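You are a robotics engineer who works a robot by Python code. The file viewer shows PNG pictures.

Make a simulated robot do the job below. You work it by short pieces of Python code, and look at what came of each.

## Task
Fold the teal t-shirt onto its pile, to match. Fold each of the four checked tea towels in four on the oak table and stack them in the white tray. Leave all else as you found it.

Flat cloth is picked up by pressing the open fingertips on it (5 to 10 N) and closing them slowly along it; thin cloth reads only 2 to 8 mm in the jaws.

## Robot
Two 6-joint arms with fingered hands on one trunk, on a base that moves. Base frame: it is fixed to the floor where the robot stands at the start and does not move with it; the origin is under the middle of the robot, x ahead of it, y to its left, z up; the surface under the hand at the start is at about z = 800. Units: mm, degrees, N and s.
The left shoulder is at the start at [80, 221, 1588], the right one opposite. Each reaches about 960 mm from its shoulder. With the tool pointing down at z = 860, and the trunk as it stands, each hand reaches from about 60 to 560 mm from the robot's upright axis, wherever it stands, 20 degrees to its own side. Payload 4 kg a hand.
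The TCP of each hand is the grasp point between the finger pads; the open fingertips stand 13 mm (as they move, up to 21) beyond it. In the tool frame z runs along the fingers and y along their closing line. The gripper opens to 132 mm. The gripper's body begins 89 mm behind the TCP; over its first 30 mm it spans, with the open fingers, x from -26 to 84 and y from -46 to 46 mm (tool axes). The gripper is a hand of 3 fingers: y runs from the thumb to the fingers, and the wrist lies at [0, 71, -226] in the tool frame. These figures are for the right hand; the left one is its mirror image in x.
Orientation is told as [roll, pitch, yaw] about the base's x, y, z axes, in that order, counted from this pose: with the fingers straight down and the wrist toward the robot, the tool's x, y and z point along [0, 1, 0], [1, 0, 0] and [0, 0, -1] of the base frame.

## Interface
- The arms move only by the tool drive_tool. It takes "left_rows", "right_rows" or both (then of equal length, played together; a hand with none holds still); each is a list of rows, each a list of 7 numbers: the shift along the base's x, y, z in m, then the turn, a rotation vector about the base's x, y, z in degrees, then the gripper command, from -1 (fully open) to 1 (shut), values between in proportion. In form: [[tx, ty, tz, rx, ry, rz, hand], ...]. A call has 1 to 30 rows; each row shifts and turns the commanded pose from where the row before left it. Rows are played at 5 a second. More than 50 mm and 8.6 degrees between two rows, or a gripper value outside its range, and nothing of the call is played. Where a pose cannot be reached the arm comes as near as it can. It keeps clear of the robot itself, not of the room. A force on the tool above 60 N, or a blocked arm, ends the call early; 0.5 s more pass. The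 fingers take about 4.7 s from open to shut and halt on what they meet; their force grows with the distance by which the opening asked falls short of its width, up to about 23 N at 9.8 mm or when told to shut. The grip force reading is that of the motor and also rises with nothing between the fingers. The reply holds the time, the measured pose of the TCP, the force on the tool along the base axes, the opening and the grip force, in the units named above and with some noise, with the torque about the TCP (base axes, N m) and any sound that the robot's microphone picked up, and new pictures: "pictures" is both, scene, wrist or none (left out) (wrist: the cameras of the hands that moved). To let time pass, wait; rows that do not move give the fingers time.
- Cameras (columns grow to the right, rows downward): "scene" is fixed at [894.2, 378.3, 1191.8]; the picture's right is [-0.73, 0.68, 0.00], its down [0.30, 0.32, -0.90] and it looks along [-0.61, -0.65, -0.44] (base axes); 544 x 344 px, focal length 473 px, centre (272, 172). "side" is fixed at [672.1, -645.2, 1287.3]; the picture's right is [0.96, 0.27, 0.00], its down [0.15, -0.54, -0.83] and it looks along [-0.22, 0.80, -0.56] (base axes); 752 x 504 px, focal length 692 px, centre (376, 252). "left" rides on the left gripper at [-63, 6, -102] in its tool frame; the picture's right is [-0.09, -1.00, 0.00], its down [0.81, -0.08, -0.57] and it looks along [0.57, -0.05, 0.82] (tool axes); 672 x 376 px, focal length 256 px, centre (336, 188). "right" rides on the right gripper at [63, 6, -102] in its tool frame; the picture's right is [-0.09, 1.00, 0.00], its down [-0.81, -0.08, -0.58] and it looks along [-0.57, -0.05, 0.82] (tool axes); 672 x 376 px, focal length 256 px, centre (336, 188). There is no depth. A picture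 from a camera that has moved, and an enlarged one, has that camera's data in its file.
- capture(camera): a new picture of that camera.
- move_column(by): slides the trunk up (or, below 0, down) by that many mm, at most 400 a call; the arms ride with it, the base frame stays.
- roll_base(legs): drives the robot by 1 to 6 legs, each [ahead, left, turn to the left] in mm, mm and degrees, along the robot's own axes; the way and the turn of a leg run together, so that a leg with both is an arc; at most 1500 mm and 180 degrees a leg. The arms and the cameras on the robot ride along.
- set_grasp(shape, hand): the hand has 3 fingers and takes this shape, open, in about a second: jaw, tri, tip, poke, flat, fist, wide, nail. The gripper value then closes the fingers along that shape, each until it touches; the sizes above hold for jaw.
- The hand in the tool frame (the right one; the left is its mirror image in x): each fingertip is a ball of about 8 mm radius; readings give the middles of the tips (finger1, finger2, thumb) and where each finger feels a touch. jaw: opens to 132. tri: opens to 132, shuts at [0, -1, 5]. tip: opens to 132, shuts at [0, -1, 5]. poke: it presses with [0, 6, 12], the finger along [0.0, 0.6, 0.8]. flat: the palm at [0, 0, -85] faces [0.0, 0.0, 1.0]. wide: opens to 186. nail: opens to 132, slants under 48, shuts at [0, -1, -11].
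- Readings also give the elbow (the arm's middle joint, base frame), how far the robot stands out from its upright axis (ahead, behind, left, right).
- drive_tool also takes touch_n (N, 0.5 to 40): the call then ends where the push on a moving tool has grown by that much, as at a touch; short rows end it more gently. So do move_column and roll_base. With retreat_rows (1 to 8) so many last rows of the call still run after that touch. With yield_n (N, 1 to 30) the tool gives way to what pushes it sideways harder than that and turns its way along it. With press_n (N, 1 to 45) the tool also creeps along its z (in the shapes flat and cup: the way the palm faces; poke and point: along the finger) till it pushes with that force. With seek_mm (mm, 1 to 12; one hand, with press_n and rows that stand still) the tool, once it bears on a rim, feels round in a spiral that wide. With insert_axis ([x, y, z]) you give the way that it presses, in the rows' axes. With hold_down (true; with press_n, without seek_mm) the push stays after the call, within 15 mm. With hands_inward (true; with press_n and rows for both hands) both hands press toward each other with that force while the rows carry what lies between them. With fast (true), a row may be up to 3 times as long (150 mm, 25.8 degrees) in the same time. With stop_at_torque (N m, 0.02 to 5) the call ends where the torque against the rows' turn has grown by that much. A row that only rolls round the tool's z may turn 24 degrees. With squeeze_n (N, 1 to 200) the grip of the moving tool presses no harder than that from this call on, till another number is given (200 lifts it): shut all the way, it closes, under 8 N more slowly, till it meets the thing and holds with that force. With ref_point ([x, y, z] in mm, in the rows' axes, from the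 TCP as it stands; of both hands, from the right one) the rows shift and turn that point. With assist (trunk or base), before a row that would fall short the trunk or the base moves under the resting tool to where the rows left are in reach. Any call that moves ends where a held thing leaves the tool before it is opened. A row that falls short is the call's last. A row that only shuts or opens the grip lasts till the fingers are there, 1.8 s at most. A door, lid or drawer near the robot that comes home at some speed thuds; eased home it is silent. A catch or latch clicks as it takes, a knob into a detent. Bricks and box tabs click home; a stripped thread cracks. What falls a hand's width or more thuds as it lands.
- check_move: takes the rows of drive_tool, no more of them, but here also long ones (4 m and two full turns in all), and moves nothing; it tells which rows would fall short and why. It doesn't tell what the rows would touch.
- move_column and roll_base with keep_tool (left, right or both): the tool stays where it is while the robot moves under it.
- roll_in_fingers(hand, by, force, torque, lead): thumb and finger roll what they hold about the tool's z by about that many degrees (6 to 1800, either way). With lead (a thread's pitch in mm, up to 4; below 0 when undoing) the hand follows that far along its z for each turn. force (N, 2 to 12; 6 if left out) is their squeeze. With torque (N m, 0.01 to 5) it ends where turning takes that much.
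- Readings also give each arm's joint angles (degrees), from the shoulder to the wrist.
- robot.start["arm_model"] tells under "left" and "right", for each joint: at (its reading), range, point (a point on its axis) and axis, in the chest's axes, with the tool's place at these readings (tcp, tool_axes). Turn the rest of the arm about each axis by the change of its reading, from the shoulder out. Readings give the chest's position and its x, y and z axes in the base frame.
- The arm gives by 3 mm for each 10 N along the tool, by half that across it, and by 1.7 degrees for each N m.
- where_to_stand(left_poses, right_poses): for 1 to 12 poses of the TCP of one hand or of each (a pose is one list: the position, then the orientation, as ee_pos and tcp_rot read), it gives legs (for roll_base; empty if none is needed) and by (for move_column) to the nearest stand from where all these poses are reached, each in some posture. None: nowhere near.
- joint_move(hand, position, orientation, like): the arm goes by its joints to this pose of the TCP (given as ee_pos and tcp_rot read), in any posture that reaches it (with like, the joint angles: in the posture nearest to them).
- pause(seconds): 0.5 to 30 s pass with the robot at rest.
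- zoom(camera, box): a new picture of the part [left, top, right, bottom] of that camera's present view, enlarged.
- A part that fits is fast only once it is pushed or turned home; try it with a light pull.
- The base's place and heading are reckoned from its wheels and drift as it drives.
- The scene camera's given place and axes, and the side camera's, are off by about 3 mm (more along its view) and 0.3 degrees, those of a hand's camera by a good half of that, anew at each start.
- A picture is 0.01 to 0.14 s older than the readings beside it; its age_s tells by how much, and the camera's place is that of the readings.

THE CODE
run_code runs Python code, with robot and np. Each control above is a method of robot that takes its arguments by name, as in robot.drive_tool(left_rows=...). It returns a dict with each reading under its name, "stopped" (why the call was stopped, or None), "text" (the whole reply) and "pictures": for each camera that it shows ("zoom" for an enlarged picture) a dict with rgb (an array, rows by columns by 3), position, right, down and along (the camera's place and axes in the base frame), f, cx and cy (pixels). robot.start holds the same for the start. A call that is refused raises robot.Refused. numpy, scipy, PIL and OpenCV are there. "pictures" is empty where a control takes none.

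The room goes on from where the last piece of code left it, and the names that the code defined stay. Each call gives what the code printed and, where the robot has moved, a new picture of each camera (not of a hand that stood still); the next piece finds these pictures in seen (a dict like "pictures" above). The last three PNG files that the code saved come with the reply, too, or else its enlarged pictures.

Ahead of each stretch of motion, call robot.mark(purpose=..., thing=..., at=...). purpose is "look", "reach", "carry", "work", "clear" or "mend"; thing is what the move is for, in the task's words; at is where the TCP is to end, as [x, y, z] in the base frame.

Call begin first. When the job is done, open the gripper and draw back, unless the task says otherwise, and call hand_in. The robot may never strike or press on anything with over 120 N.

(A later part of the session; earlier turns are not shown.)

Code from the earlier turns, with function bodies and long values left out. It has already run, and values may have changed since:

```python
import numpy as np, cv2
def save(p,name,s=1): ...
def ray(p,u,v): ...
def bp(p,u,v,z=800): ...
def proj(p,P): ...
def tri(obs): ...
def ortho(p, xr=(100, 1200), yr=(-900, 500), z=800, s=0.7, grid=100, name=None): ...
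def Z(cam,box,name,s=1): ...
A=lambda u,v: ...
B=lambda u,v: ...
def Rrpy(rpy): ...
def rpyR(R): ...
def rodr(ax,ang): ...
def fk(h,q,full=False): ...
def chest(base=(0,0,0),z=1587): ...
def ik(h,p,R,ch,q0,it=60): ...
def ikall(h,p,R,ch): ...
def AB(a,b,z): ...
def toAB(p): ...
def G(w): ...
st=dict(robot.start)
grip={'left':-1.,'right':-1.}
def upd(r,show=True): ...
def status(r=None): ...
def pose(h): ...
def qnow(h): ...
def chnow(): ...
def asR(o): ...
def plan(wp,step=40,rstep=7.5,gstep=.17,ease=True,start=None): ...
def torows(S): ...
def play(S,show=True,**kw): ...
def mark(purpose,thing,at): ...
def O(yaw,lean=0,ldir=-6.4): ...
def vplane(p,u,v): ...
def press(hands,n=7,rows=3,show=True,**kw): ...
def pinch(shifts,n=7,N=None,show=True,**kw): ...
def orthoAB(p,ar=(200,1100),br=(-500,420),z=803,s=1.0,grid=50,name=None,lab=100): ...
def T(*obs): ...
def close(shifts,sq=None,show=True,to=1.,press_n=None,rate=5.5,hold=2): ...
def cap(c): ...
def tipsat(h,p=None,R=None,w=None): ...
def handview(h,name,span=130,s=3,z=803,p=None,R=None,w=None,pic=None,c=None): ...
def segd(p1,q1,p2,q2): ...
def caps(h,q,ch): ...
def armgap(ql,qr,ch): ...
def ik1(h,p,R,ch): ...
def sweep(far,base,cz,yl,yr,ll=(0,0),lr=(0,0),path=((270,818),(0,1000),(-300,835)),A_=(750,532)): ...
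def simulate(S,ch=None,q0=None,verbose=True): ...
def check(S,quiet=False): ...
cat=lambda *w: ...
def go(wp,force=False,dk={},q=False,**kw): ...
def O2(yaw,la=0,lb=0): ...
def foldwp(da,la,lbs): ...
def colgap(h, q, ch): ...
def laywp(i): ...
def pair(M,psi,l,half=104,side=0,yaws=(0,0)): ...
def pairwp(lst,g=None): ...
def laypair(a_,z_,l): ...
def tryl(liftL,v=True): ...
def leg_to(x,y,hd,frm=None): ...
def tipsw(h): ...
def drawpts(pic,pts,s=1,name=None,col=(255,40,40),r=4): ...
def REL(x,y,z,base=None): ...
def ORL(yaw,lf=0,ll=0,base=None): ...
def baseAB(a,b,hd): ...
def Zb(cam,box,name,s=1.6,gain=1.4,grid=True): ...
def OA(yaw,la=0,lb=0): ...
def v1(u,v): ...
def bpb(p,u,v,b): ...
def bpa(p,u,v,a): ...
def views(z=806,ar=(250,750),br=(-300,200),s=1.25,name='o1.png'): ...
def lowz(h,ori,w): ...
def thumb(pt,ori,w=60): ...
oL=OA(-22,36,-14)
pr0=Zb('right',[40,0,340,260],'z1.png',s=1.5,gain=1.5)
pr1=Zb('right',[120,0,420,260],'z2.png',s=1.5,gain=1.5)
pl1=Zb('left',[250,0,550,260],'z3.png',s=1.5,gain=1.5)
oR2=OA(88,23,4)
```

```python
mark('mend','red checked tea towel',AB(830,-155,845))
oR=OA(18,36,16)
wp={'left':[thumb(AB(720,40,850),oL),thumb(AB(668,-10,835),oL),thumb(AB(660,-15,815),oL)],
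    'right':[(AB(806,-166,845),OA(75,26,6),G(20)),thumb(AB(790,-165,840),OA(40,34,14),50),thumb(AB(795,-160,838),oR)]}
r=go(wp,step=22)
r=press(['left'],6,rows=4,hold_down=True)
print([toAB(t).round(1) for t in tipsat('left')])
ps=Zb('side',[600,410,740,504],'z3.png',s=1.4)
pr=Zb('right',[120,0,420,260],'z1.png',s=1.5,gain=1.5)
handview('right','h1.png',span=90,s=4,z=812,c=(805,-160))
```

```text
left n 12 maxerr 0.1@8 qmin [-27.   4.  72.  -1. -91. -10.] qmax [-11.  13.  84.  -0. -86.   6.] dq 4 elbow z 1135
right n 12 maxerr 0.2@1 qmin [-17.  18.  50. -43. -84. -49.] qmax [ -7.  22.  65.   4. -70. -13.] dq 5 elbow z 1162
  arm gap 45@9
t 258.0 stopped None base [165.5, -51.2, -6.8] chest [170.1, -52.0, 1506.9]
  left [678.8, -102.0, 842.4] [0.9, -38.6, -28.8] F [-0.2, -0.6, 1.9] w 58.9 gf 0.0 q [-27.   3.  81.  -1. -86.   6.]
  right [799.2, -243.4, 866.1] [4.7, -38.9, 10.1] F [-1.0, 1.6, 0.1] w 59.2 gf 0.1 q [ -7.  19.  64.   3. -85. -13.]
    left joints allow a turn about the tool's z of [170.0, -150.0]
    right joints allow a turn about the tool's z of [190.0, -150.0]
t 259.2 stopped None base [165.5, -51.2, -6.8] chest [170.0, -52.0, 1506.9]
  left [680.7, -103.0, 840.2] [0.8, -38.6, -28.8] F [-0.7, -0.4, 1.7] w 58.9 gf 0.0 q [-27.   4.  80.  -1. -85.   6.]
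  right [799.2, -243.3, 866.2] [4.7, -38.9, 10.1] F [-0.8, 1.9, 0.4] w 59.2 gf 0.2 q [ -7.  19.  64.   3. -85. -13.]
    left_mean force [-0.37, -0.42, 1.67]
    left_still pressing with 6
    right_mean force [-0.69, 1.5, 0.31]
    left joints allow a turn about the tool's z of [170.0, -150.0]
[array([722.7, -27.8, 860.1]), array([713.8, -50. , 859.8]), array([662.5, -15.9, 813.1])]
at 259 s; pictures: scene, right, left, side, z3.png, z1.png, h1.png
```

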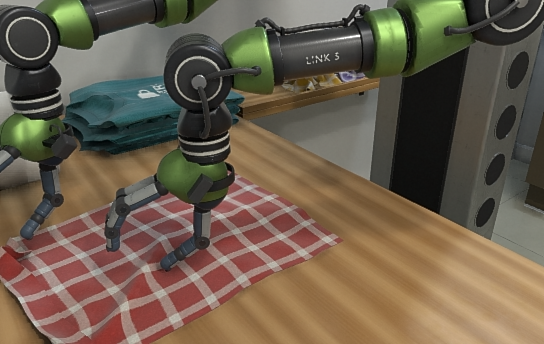

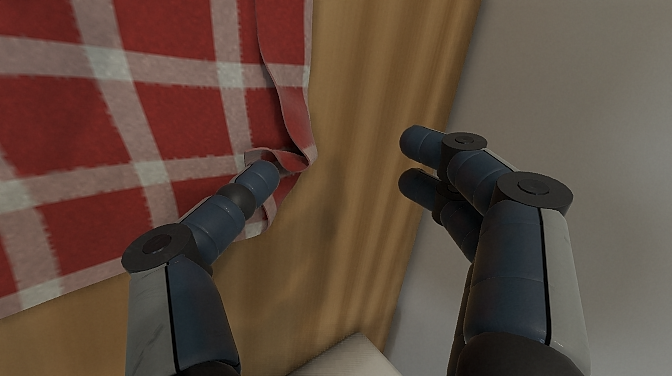

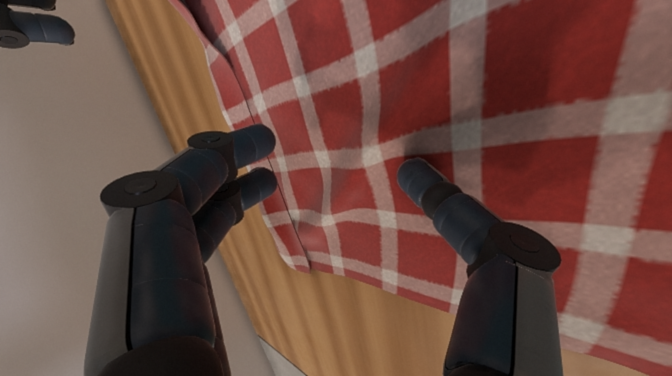

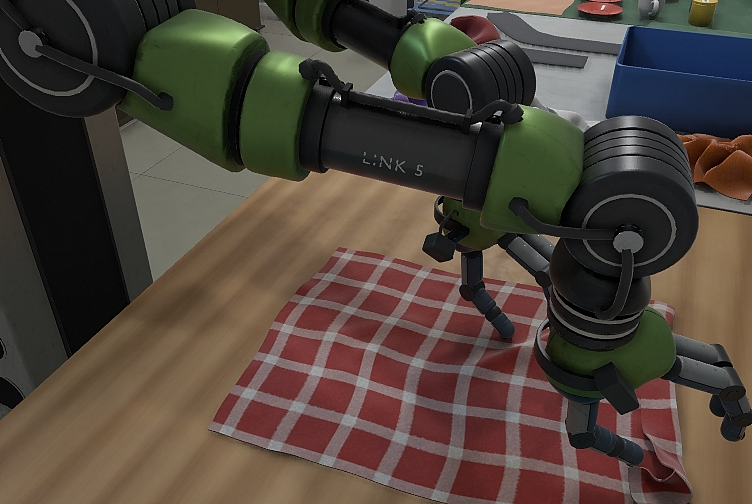

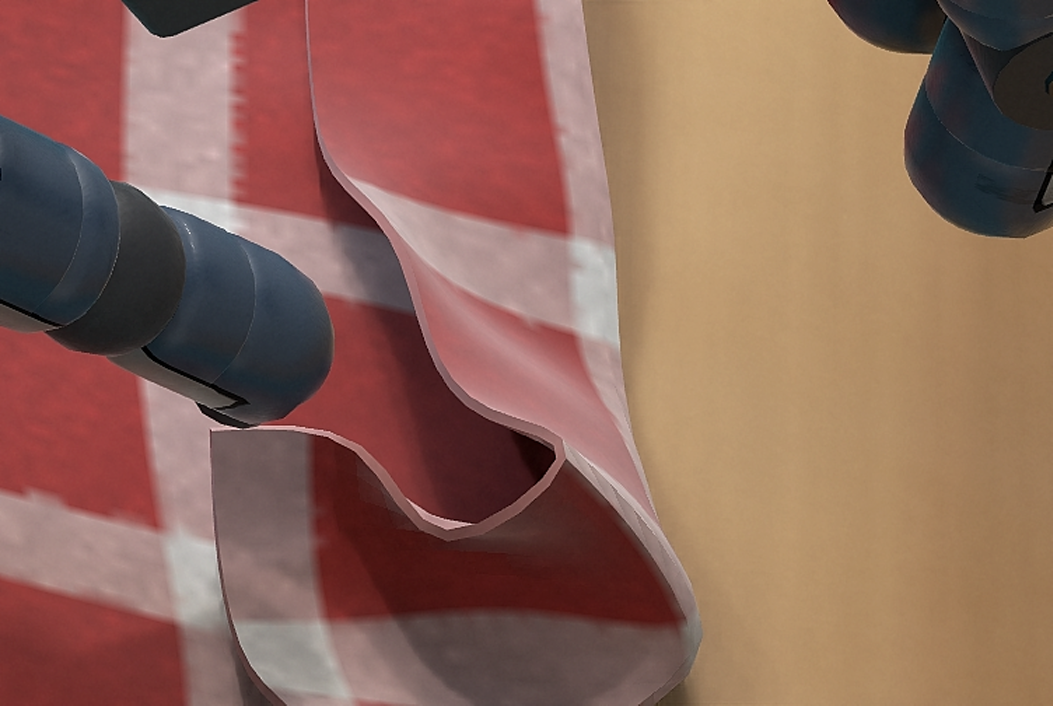

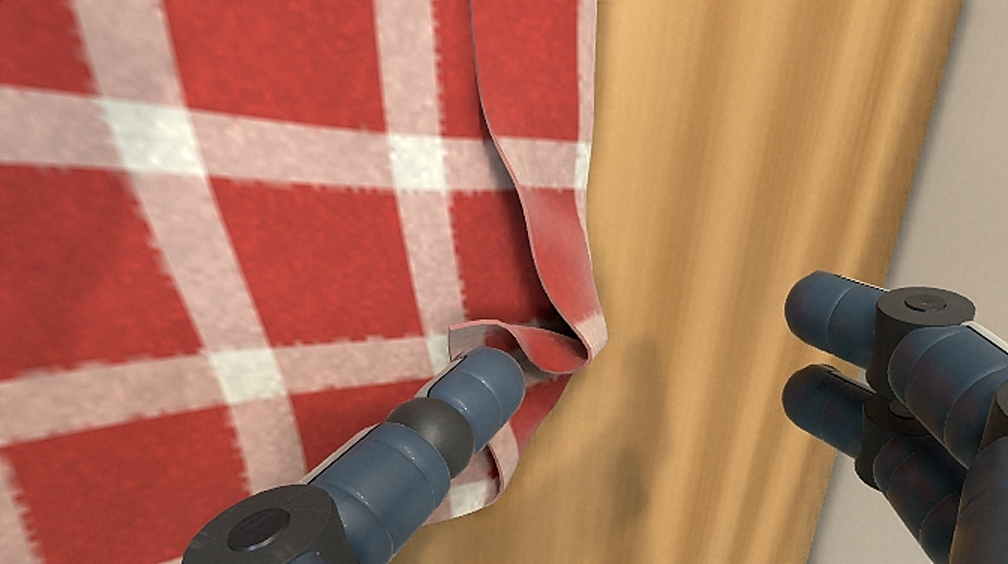

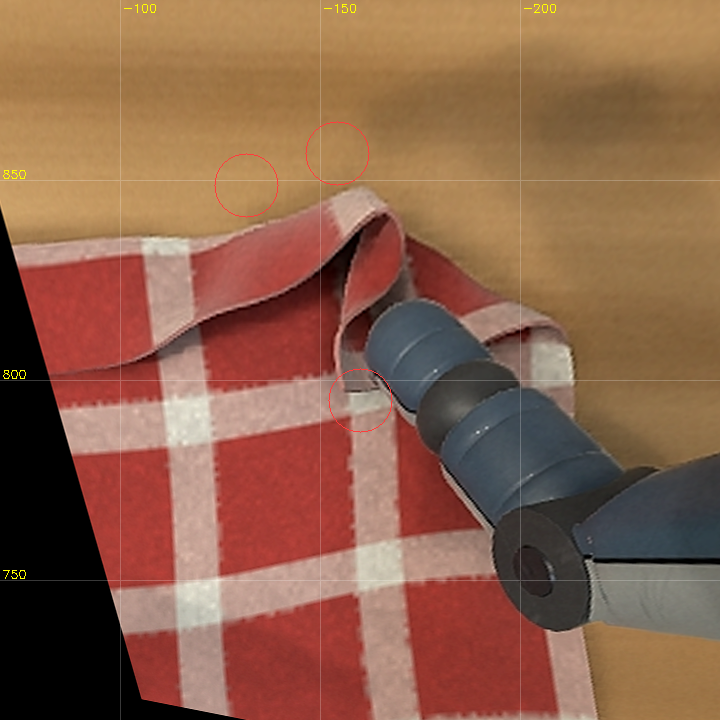

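```python
r=go({'right':[thumb(AB(804,-168,828),oR),thumb(AB(806,-169,816),oR)]},step=12,q=True)
r=press(['right'],3,rows=3)
print([toAB(t).round(1) for t in tipsat('right')],[toAB(t).round(1) for t in tipsat('left')])
d=(AB(58,-62,0)-AB(0,0,0))/1000
r=robot.drive_tool(right_rows=[list(map(float,d/9))+[0,0,0,grip['right']]]*9,press_n=3); upd(r)
print([toAB(t).round(1) for t in tipsat('right')])
pr=Zb('right',[60,0,360,260],'z1.png',s=1.5,gain=1.5)
handview('right','h1.png',span=110,s=3.5,z=806,c=(820,-170))
```

```text
t 260.7 stopped None base [165.5, -51.2, -6.8] chest [170.0, -51.9, 1506.9]
  left [681.9, -104.2, 838.0] [0.9, -38.5, -28.8] F [-1.2, -0.2, 1.4] w 58.9 gf 0.1 q [-27.   4.  80.  -1. -85.   6.]
  right [809.7, -253.8, 843.3] [5.1, -39.4, 9.8] F [-0.2, 1.5, 1.4] w 59.2 gf 0.0 q [ -6.  23.  55.   4. -79. -15.]
    left_still pressing with 6
    right joints allow a turn about the tool's z of [190.0, -140.0]
t 262.1 stopped None base [165.5, -51.2, -6.8] chest [169.5, -51.9, 1507.0]
  left [683.1, -104.6, 837.2] [0.8, -38.4, -28.8] F [-2.1, 0.1, 5.5] w 58.9 gf 0.1 q [-27.   4.  79.  -0. -85.   6.]
  right [810.9, -253.4, 842.0] [5.1, -39.4, 9.8] F [-0.3, 1.2, 0.9] w 59.2 gf 0.1 q [ -6.  23.  54.   4. -78. -15.]
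    left_mean force [-1.69, -0.11, 4.15]
    left_still pressing with 6
    right_mean force [-0.21, 1.37, 0.86]
    right joints allow a turn about the tool's z of [190.0, -140.0]
[array([ 861.3, -140.6,  863.2]), array([ 869.3, -163.2,  861.5]), array([ 807.8, -168.7,  814.4])] [array([725.4, -29.1, 857. ]), array([716.4, -51.4, 856.7]), array([665. , -17.2, 810.2])]
t 264.5 stopped None base [165.5, -51.2, -6.8] chest [169.7, -52.2, 1506.9]
  left [683.3, -104.7, 838.0] [0.8, -38.3, -28.8] F [-1.8, -0.2, 6.9] w 59.0 gf 0.2 q [-27.   4.  79.  -0. -85.   6.]
  right [862.4, -321.6, 840.2] [5.2, -39.4, 9.8] F [-0.6, 1.4, 0.7] w 59.9 gf 0.0 q [  1.  41.  22.   4. -65. -22.]
    left_still pressing with 6
    right joints allow a turn about the tool's z of [10.0, -120.0]
[array([ 920.3, -202.6,  861.6]), array([ 928.3, -225.1,  859.9]), array([ 866.3, -230.8,  812.4])]
at 265 s; pictures: scene, right, side, z1.png, h1.png
```

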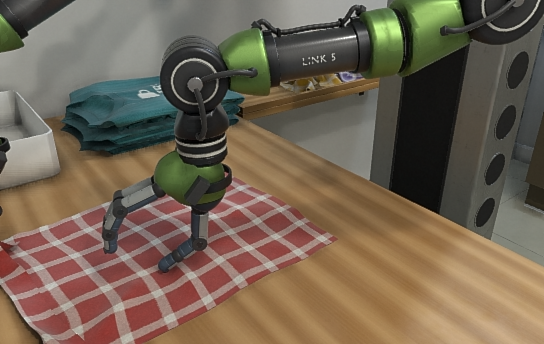

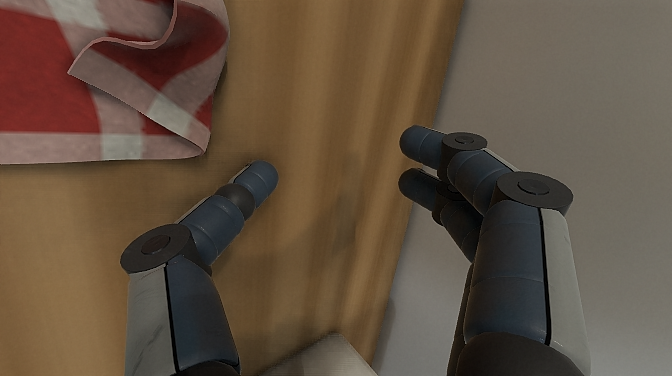

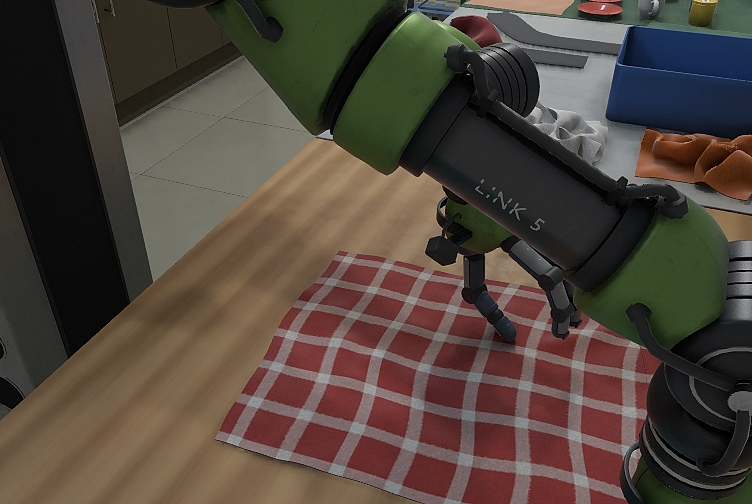

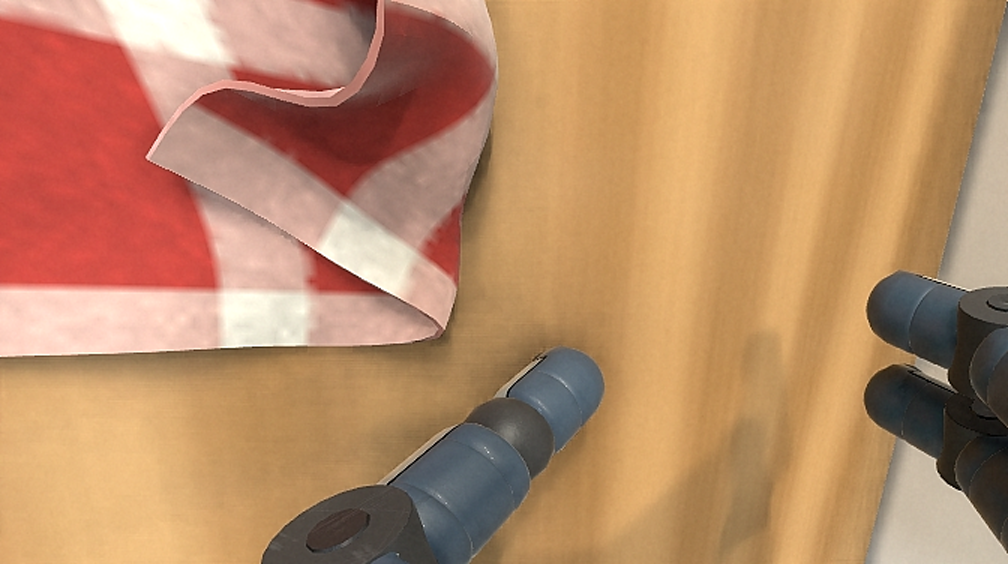

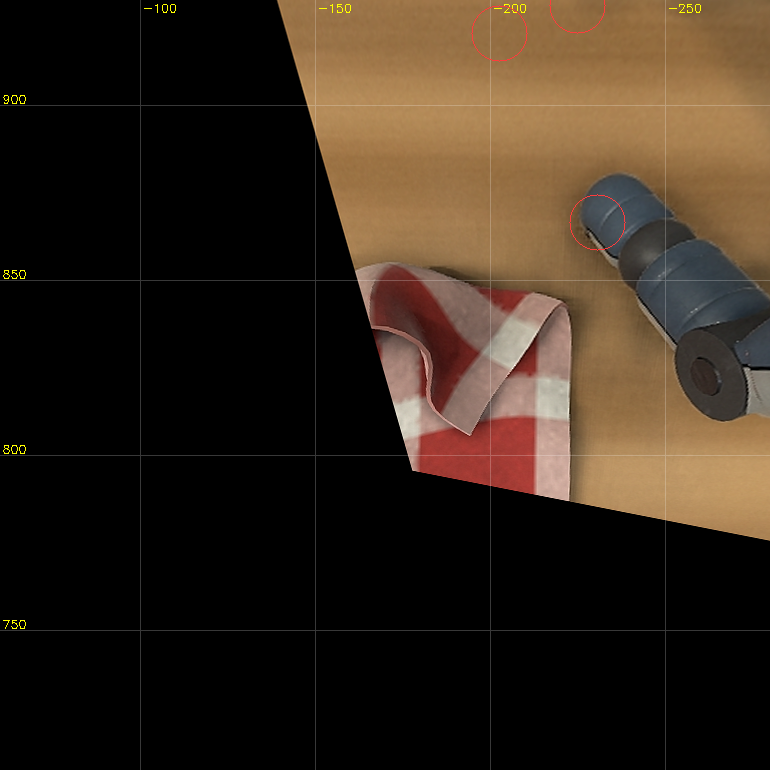

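```python
pr0=pr
oR=OA(10,33,12)
mark('reach','red checked tea towel',AB(815,-175,845))
r=go({'right':[thumb(AB(850,-222,845),OA(16,36,15)),thumb(AB(800,-190,852),OA(12,34,13),55),thumb(AB(778,-172,826),oR,50)]},step=22,q=True)
pr1=Zb('right',[170,20,470,260],'z1.png',s=1.6,gain=1.6)
ps=Zb('side',[600,410,740,504],'z3.png',s=1.4)
pc=Zb('scene',[0,220,90,300],'z2.png',s=1.6)
```

```text
NOT PLAYED
right n 8 maxerr 53.9@6 qmin [ -5.  46.   2.   4. -70. -23.] qmax [  1.  53.  12.   7. -56. -12.] dq 10 elbow z 1273
  arm gap 85@8
every row is in reach
at 265 s; pictures: scene, side, z1.png, z3.png, z2.png
```

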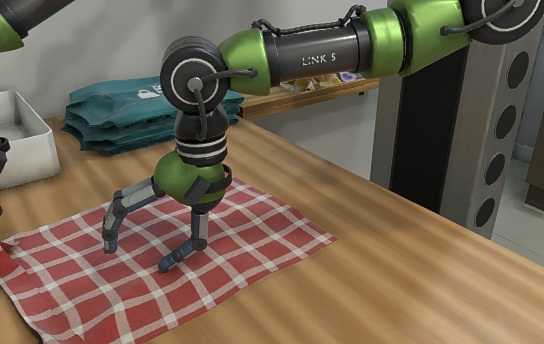

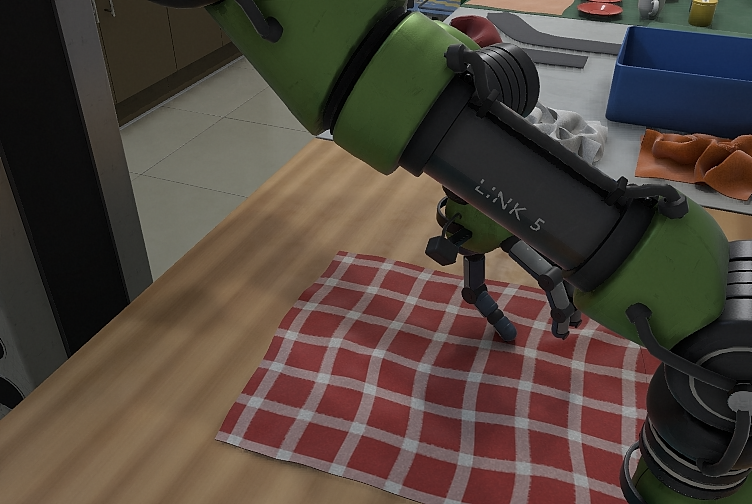

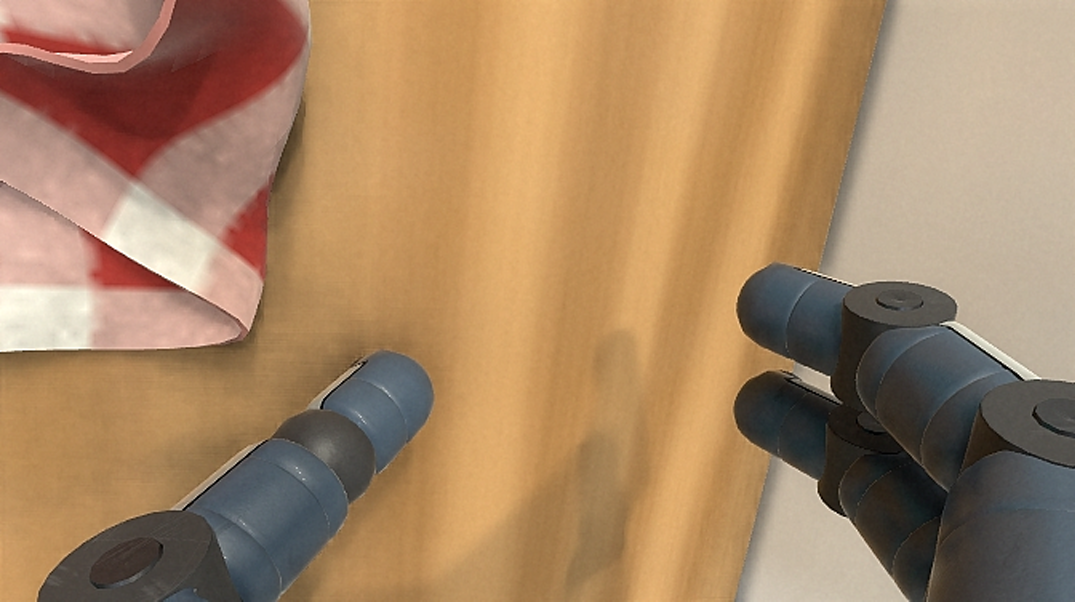

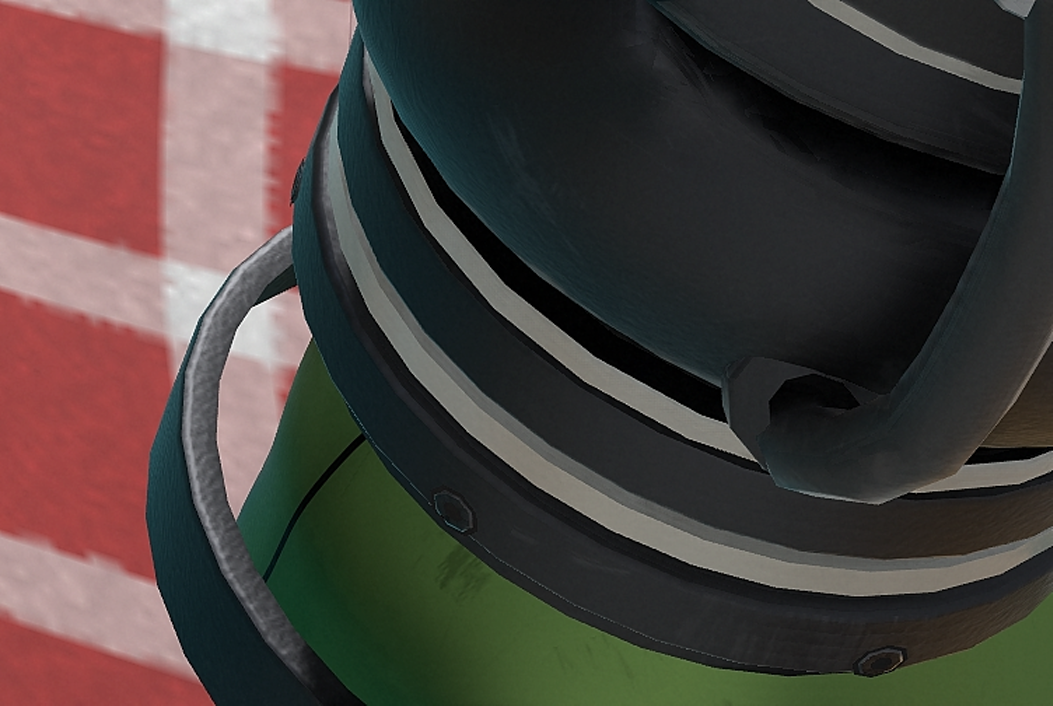

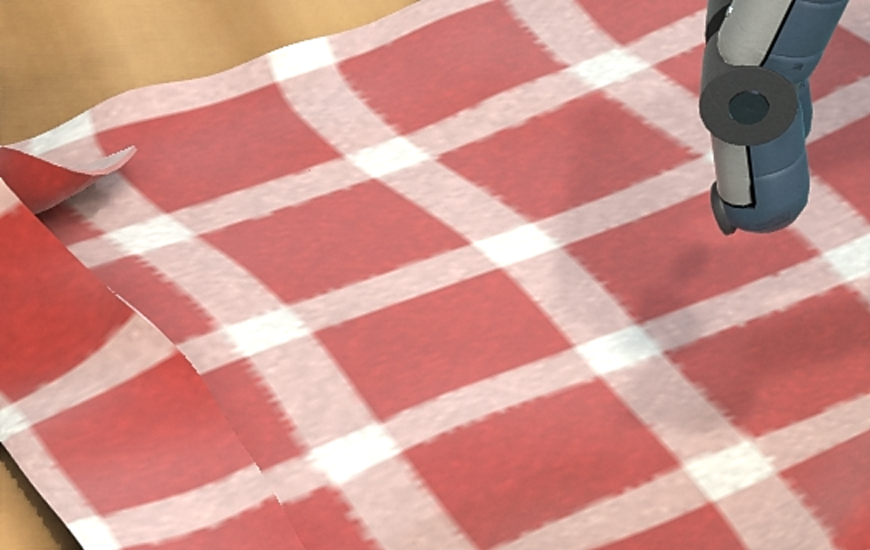

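```python
r=go({'right':[thumb(AB(846,-222,836),OA(17,36,16)),thumb(AB(800,-195,848),OA(12,34,13),55),thumb(AB(778,-172,826),oR,50)]},step=18,force=True)
pr1=Zb('right',[170,20,470,260],'z1.png',s=1.6,gain=1.6)
ps=Zb('side',[600,410,740,504],'z3.png',s=1.4)
```

```text
right n 8 maxerr 52.7@6 qmin [ -5.  46.   2.   4. -69. -23.] qmax [  1.  53.  12.   7. -56. -12.] dq 10 elbow z 1273
  arm gap 85@8
t 267.3 stopped None base [165.5, -51.2, -6.8] chest [169.3, -52.0, 1506.9]
  left [683.7, -104.8, 837.8] [0.8, -38.4, -28.8] F [-1.4, -0.7, 6.4] w 59.2 gf 0.0 q [-27.   4.  79.  -0. -85.   6.]
  right [779.7, -257.4, 849.2] [6.9, -34.5, 1.1] F [0.0, 1.2, 0.6] w 50.4 gf 0.0 q [ -6.  19.  62.   5. -87.  -6.]
    left_still pressing with 6
    right joints allow a turn about the tool's z of [180.0, -160.0]
at 267 s; pictures: scene, right, side, z1.png, z3.png
```

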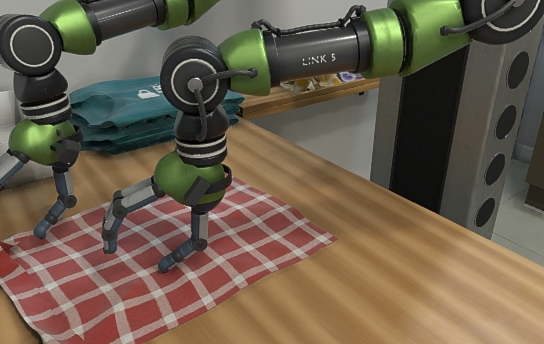

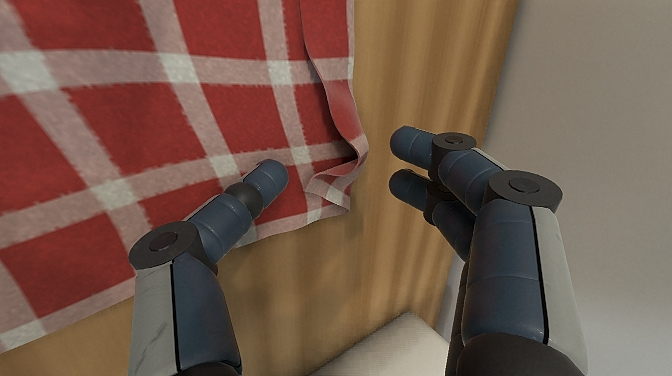

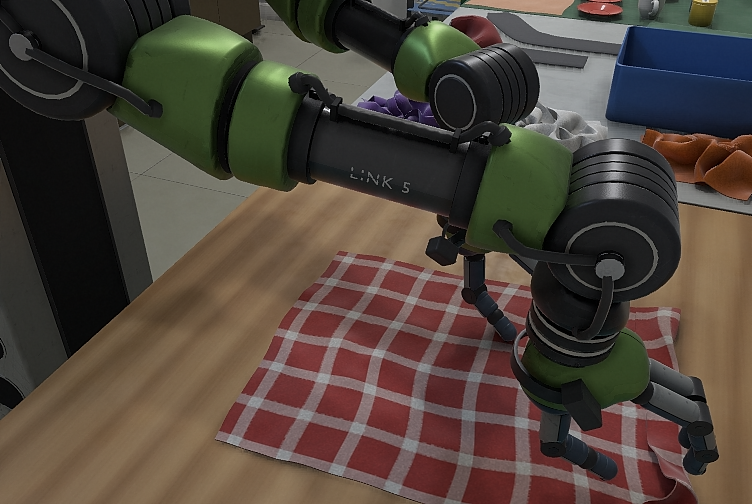

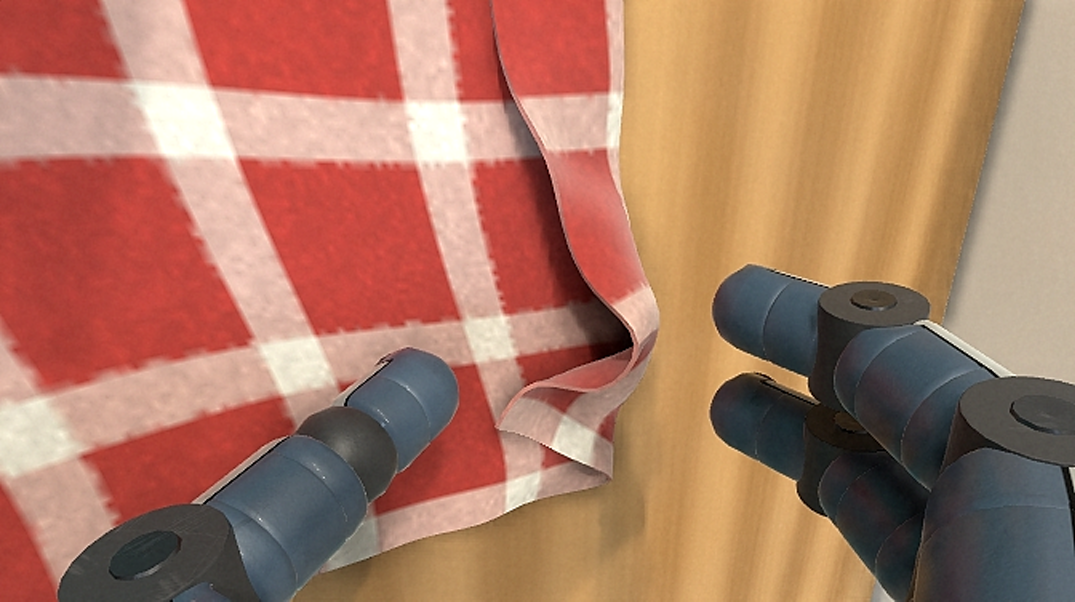

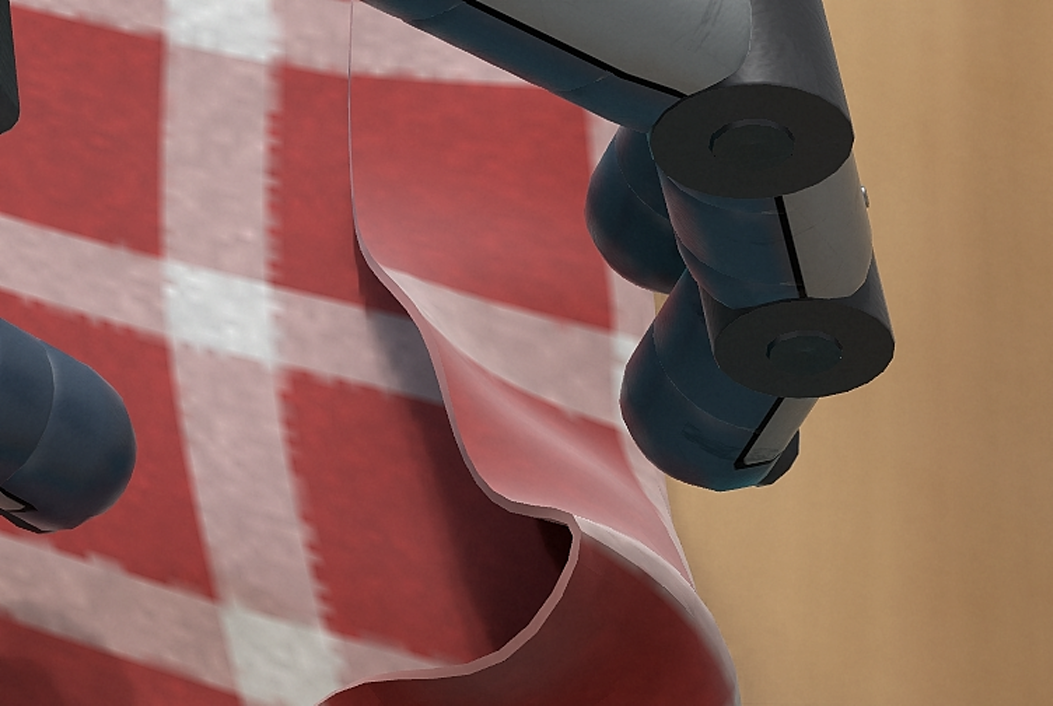

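```python
print('corner',T((pr0,148,157),(pr1,497,428)))
print('e1',T((pr0,210,88),(pr1,530,386)))
print('e2',T((pr0,335,100),(pr1,600,388)))
print('e3',T((pr0,378,12),(pr1,635,348)))
print('nose R',T((pr0,443,330),(pr1,611,478)))
print('white',T((pr0,362,240),(pr1,575,440)))
print('mouth',T((ps,575,530),(pr1,634,338)),T((ps,495,492),(pr1,603,297)),T((ps,430,345),(pr1,546,152)))
```

```text
corner (array([ 805.6, -194.4,  808.8]), [(-3.3, 3.2), (1.3, -2.2)])
e1 (array([ 813.6, -184.1,  811.5]), [(-1.8, 1.7), (0.9, -1.2)])
e2 (array([ 826.9, -183.4,  823. ]), [(-2.0, 1.9), (1.1, -1.3)])
e3 (array([ 831.9, -172.4,  829.5]), [(-1.6, 1.4), (0.9, -0.9)])
nose R (array([ 842.9, -220.4,  808.2]), [(-1.0, 1.2), (0.6, -0.9)])
white (array([ 830.3, -204.3,  807.7]), [(-3.2, 3.4), (1.7, -2.4)])
mouth (array([ 824.5, -164.9,  841.5]), [(-24.8, 9.7), (11.9, -4.5)]) (array([ 818.6, -157.1,  836.1]), [(-13.3, 5.1), (6.6, -2.5)]) (array([ 812.4, -129.4,  824.9]), [(-18.2, 6.8), (9.8, -4.0)])
at 267 s; pictures: none, as the robot has not moved
```

```python
r=go({'right':[thumb(AB(800,-163,814),oR,50),thumb(AB(828,-166,813.5),oR,50),thumb(AB(834,-182,815),oR,50),thumb(AB(832,-198,821),oR,50)]},step=10,force=True)
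pr1=Zb('right',[170,20,470,260],'z1.png',s=1.6,gain=1.6)
ps=Zb('side',[600,410,740,504],'z3.png',s=1.4)
```

```text
right n 10 maxerr 0.2@7 qmin [ -7.  20.  36.   5. -87. -11.] qmax [ -3.  34.  61.   5. -76.  -7.] dq 5 elbow z 1167
  arm gap 63@2
t 269.8 stopped None base [165.5, -51.2, -6.8] chest [169.6, -52.1, 1506.9]
  left [683.8, -104.8, 838.1] [0.7, -38.4, -28.8] F [-1.9, -0.4, 6.9] w 59.2 gf 0.1 q [-27.   4.  79.  -0. -85.   6.]
  right [830.9, -289.5, 842.6] [6.9, -34.5, 1.6] F [0.1, 1.2, 0.2] w 50.2 gf 0.1 q [ -3.  31.  41.   5. -79. -11.]
    left_still pressing with 6
    right joints allow a turn about the tool's z of [180.0, -150.0]
at 270 s; pictures: scene, right, side, z1.png, z3.png
```

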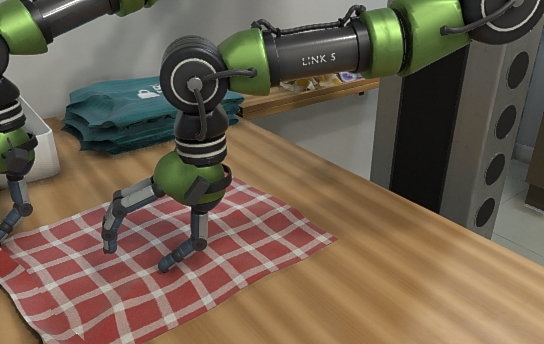

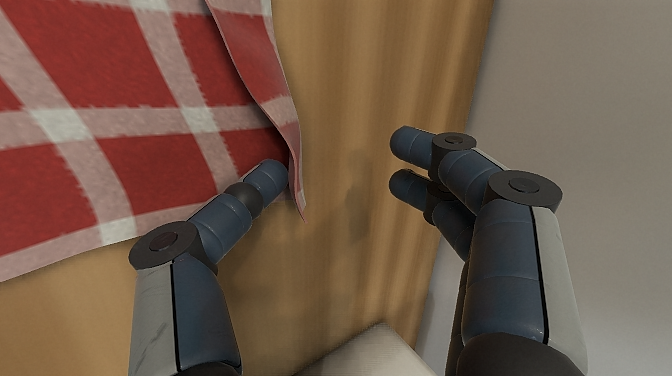

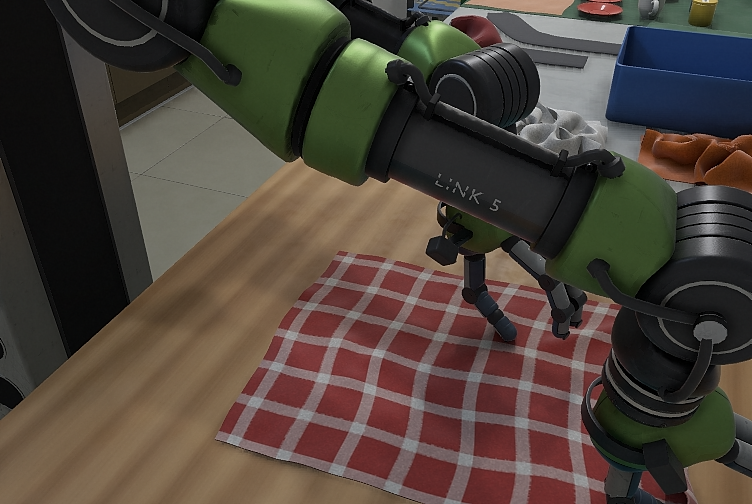

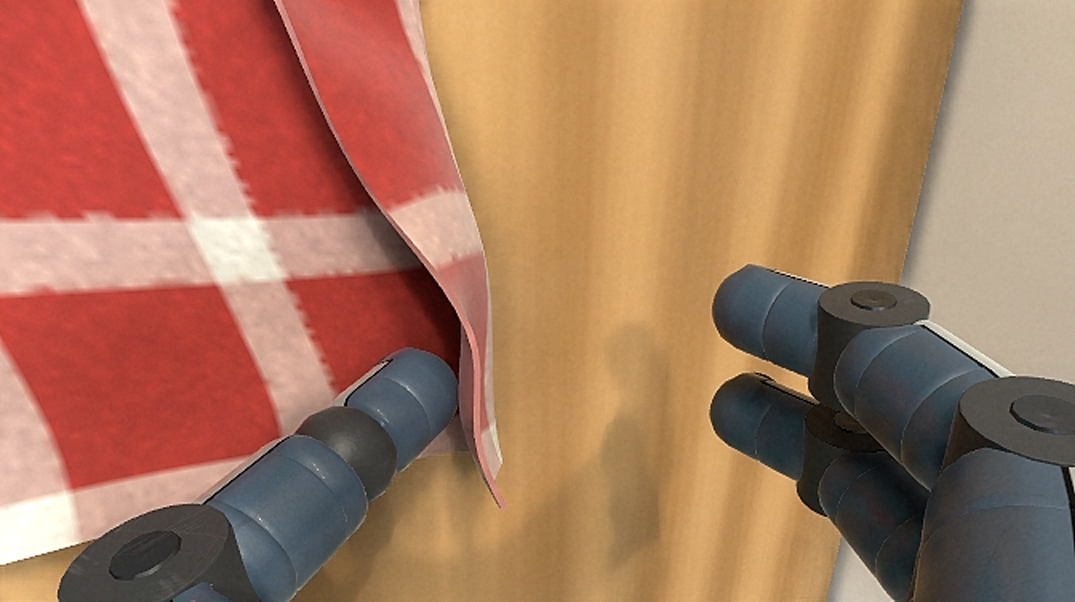

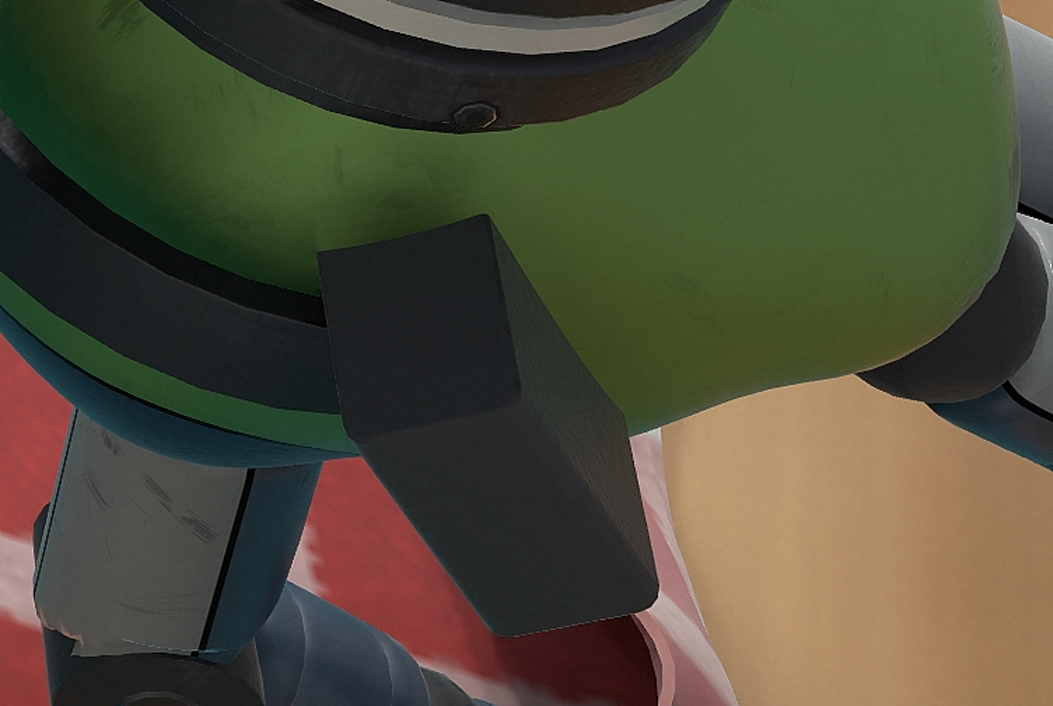

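```python
o2=OA(8,26,10)
p1=thumb(AB(833,-199,818),OA(9,29,11),26); p2=thumb(AB(834,-199,818),o2,0)
r=go({'right':[p1,(p2[0],o2,1.0)]},gstep=.085,dk=dict(squeeze_n=11),force=True)
if r and r['stopped']: r=close({'right':[0,0,0]},sq=11)
else: r=robot.drive_tool(right_rows=[[0,0,0,0,0,0,1.]]*2); upd(r)
print(st['right_fingertips'])
pr1=Zb('right',[200,40,470,260],'z1.png',s=1.6,gain=1.6)
```

```text
right n 10 maxerr 0.2@4 qmin [ -3.  32.  26.   4. -78. -11.] qmax [ -3.  38.  39.   5. -78.  -9.] dq 2 elbow z 1211
  arm gap 109@10
t 272.6 stopped None base [165.5, -51.2, -6.8] chest [169.7, -52.1, 1506.9]
  left [684.0, -104.9, 838.1] [0.7, -38.4, -28.8] F [-1.4, -0.5, 7.1] w 59.6 gf 0.1 q [-27.   4.  79.  -0. -85.   6.]
  right [812.5, -291.0, 826.2] [6.7, -27.1, 0.1] F [0.3, 0.8, 0.2] w 0.0 gf 4.5 q [ -3.  36.  31.   4. -80.  -9.]
    left_still pressing with 6
    right joints allow a turn about the tool's z of [180.0, -160.0]
t 274.1 stopped None base [165.5, -51.2, -6.8] chest [169.5, -52.1, 1506.9]
  left [683.8, -104.9, 837.8] [0.8, -38.4, -28.8] F [-1.2, -0.3, 6.1] w 59.4 gf 0.1 q [-27.   4.  79.  -0. -85.   6.]
  right [812.3, -291.0, 826.0] [6.7, -27.1, 0.1] F [0.4, 0.8, 0.5] w 0.0 gf 11.7 q [ -3.  36.  31.   4. -80.  -9.]
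    left_mean force [-1.44, -0.2, 7.2]
    left_still pressing with 6
    right_mean force [0.35, 0.88, 0.44]
    right joints allow a turn about the tool's z of [180.0, -160.0]
[[11.7, 4.2, 7.2], [-12.1, 6.0, 6.0], [-0.4, -5.8, 4.7]]
at 274 s; pictures: scene, right, side, z1.png
```

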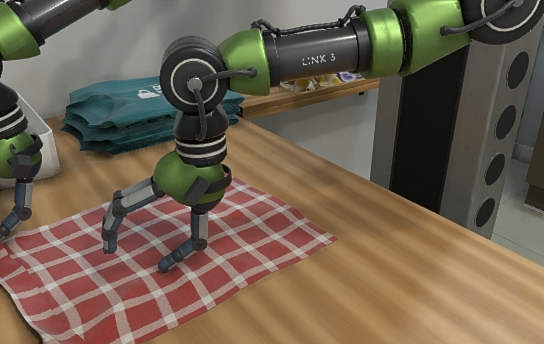

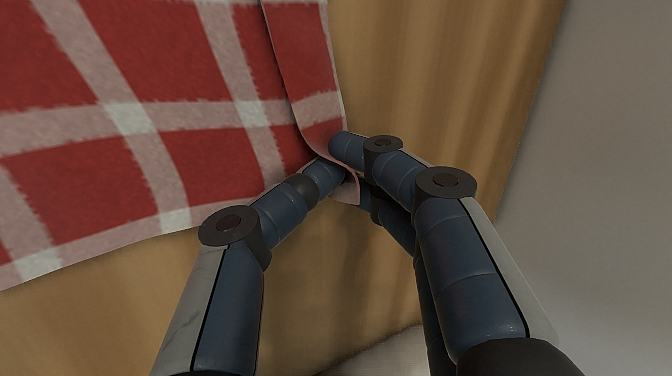

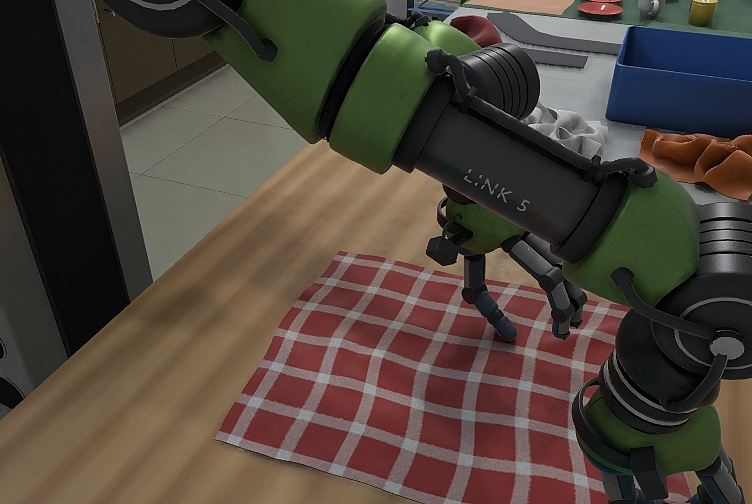

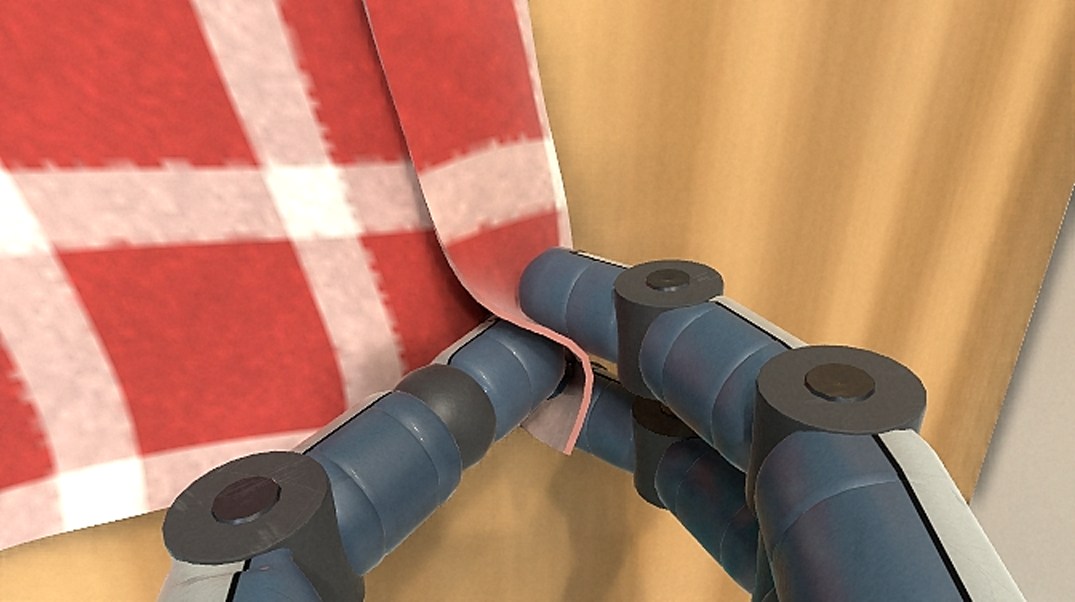

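```python
oL=OA(-10,33,-10)
mark('reach','red checked tea towel',AB(795,10,850))
wp={'left':[thumb(AB(680,-5,835),OA(-20,36,-14)),thumb(AB(755,15,830),oL,50)],
    'right':[(AB(835,-198,860),OA(8,32,10),None),(AB(815,-192,905),OA(8,36,10),None)]}
r=go(wp,step=18,force=True)
pl0=Zb('left',[200,0,560,280],'z1.png',s=1.6,gain=1.5)
ps=Zb('side',[520,250,752,504],'z3.png',s=1.4)
pc=Zb('scene',[0,180,200,344],'z2.png',s=1.8)
```

```text
left n 8 maxerr 0.2@3 qmin [-27.   5.  64.  -0. -90.   4.] qmax [-17.  18.  82.   4. -85.   6.] dq 5 elbow z 1137
right n 8 maxerr 0.2@2 qmin [ -4.  18.  27.   4. -94.  -9.] qmax [ -3.  38.  73.   4. -79.  -6.] dq 12 elbow z 1161
  arm gap 75@8
t 276.5 stopped None base [165.5, -51.2, -6.8] chest [170.5, -52.1, 1506.9]
  left [776.9, -75.6, 850.1] [-5.0, -34.4, -14.6] F [-0.2, -0.2, 1.2] w 49.9 gf 0.0 q [-17.  18.  65.   5. -87.   6.]
  right [787.9, -281.3, 906.1] [5.8, -36.8, -0.3] F [-0.2, 1.4, -0.1] w 0.0 gf 10.8 q [ -4.  17.  75.   4. -95.  -6.]
    left joints allow a turn about the tool's z of [180.0, -160.0]
    right joints allow a turn about the tool's z of [170.0, -160.0]
at 278 s; pictures: scene, right, left, side, z1.png, z3.png, z2.png
```

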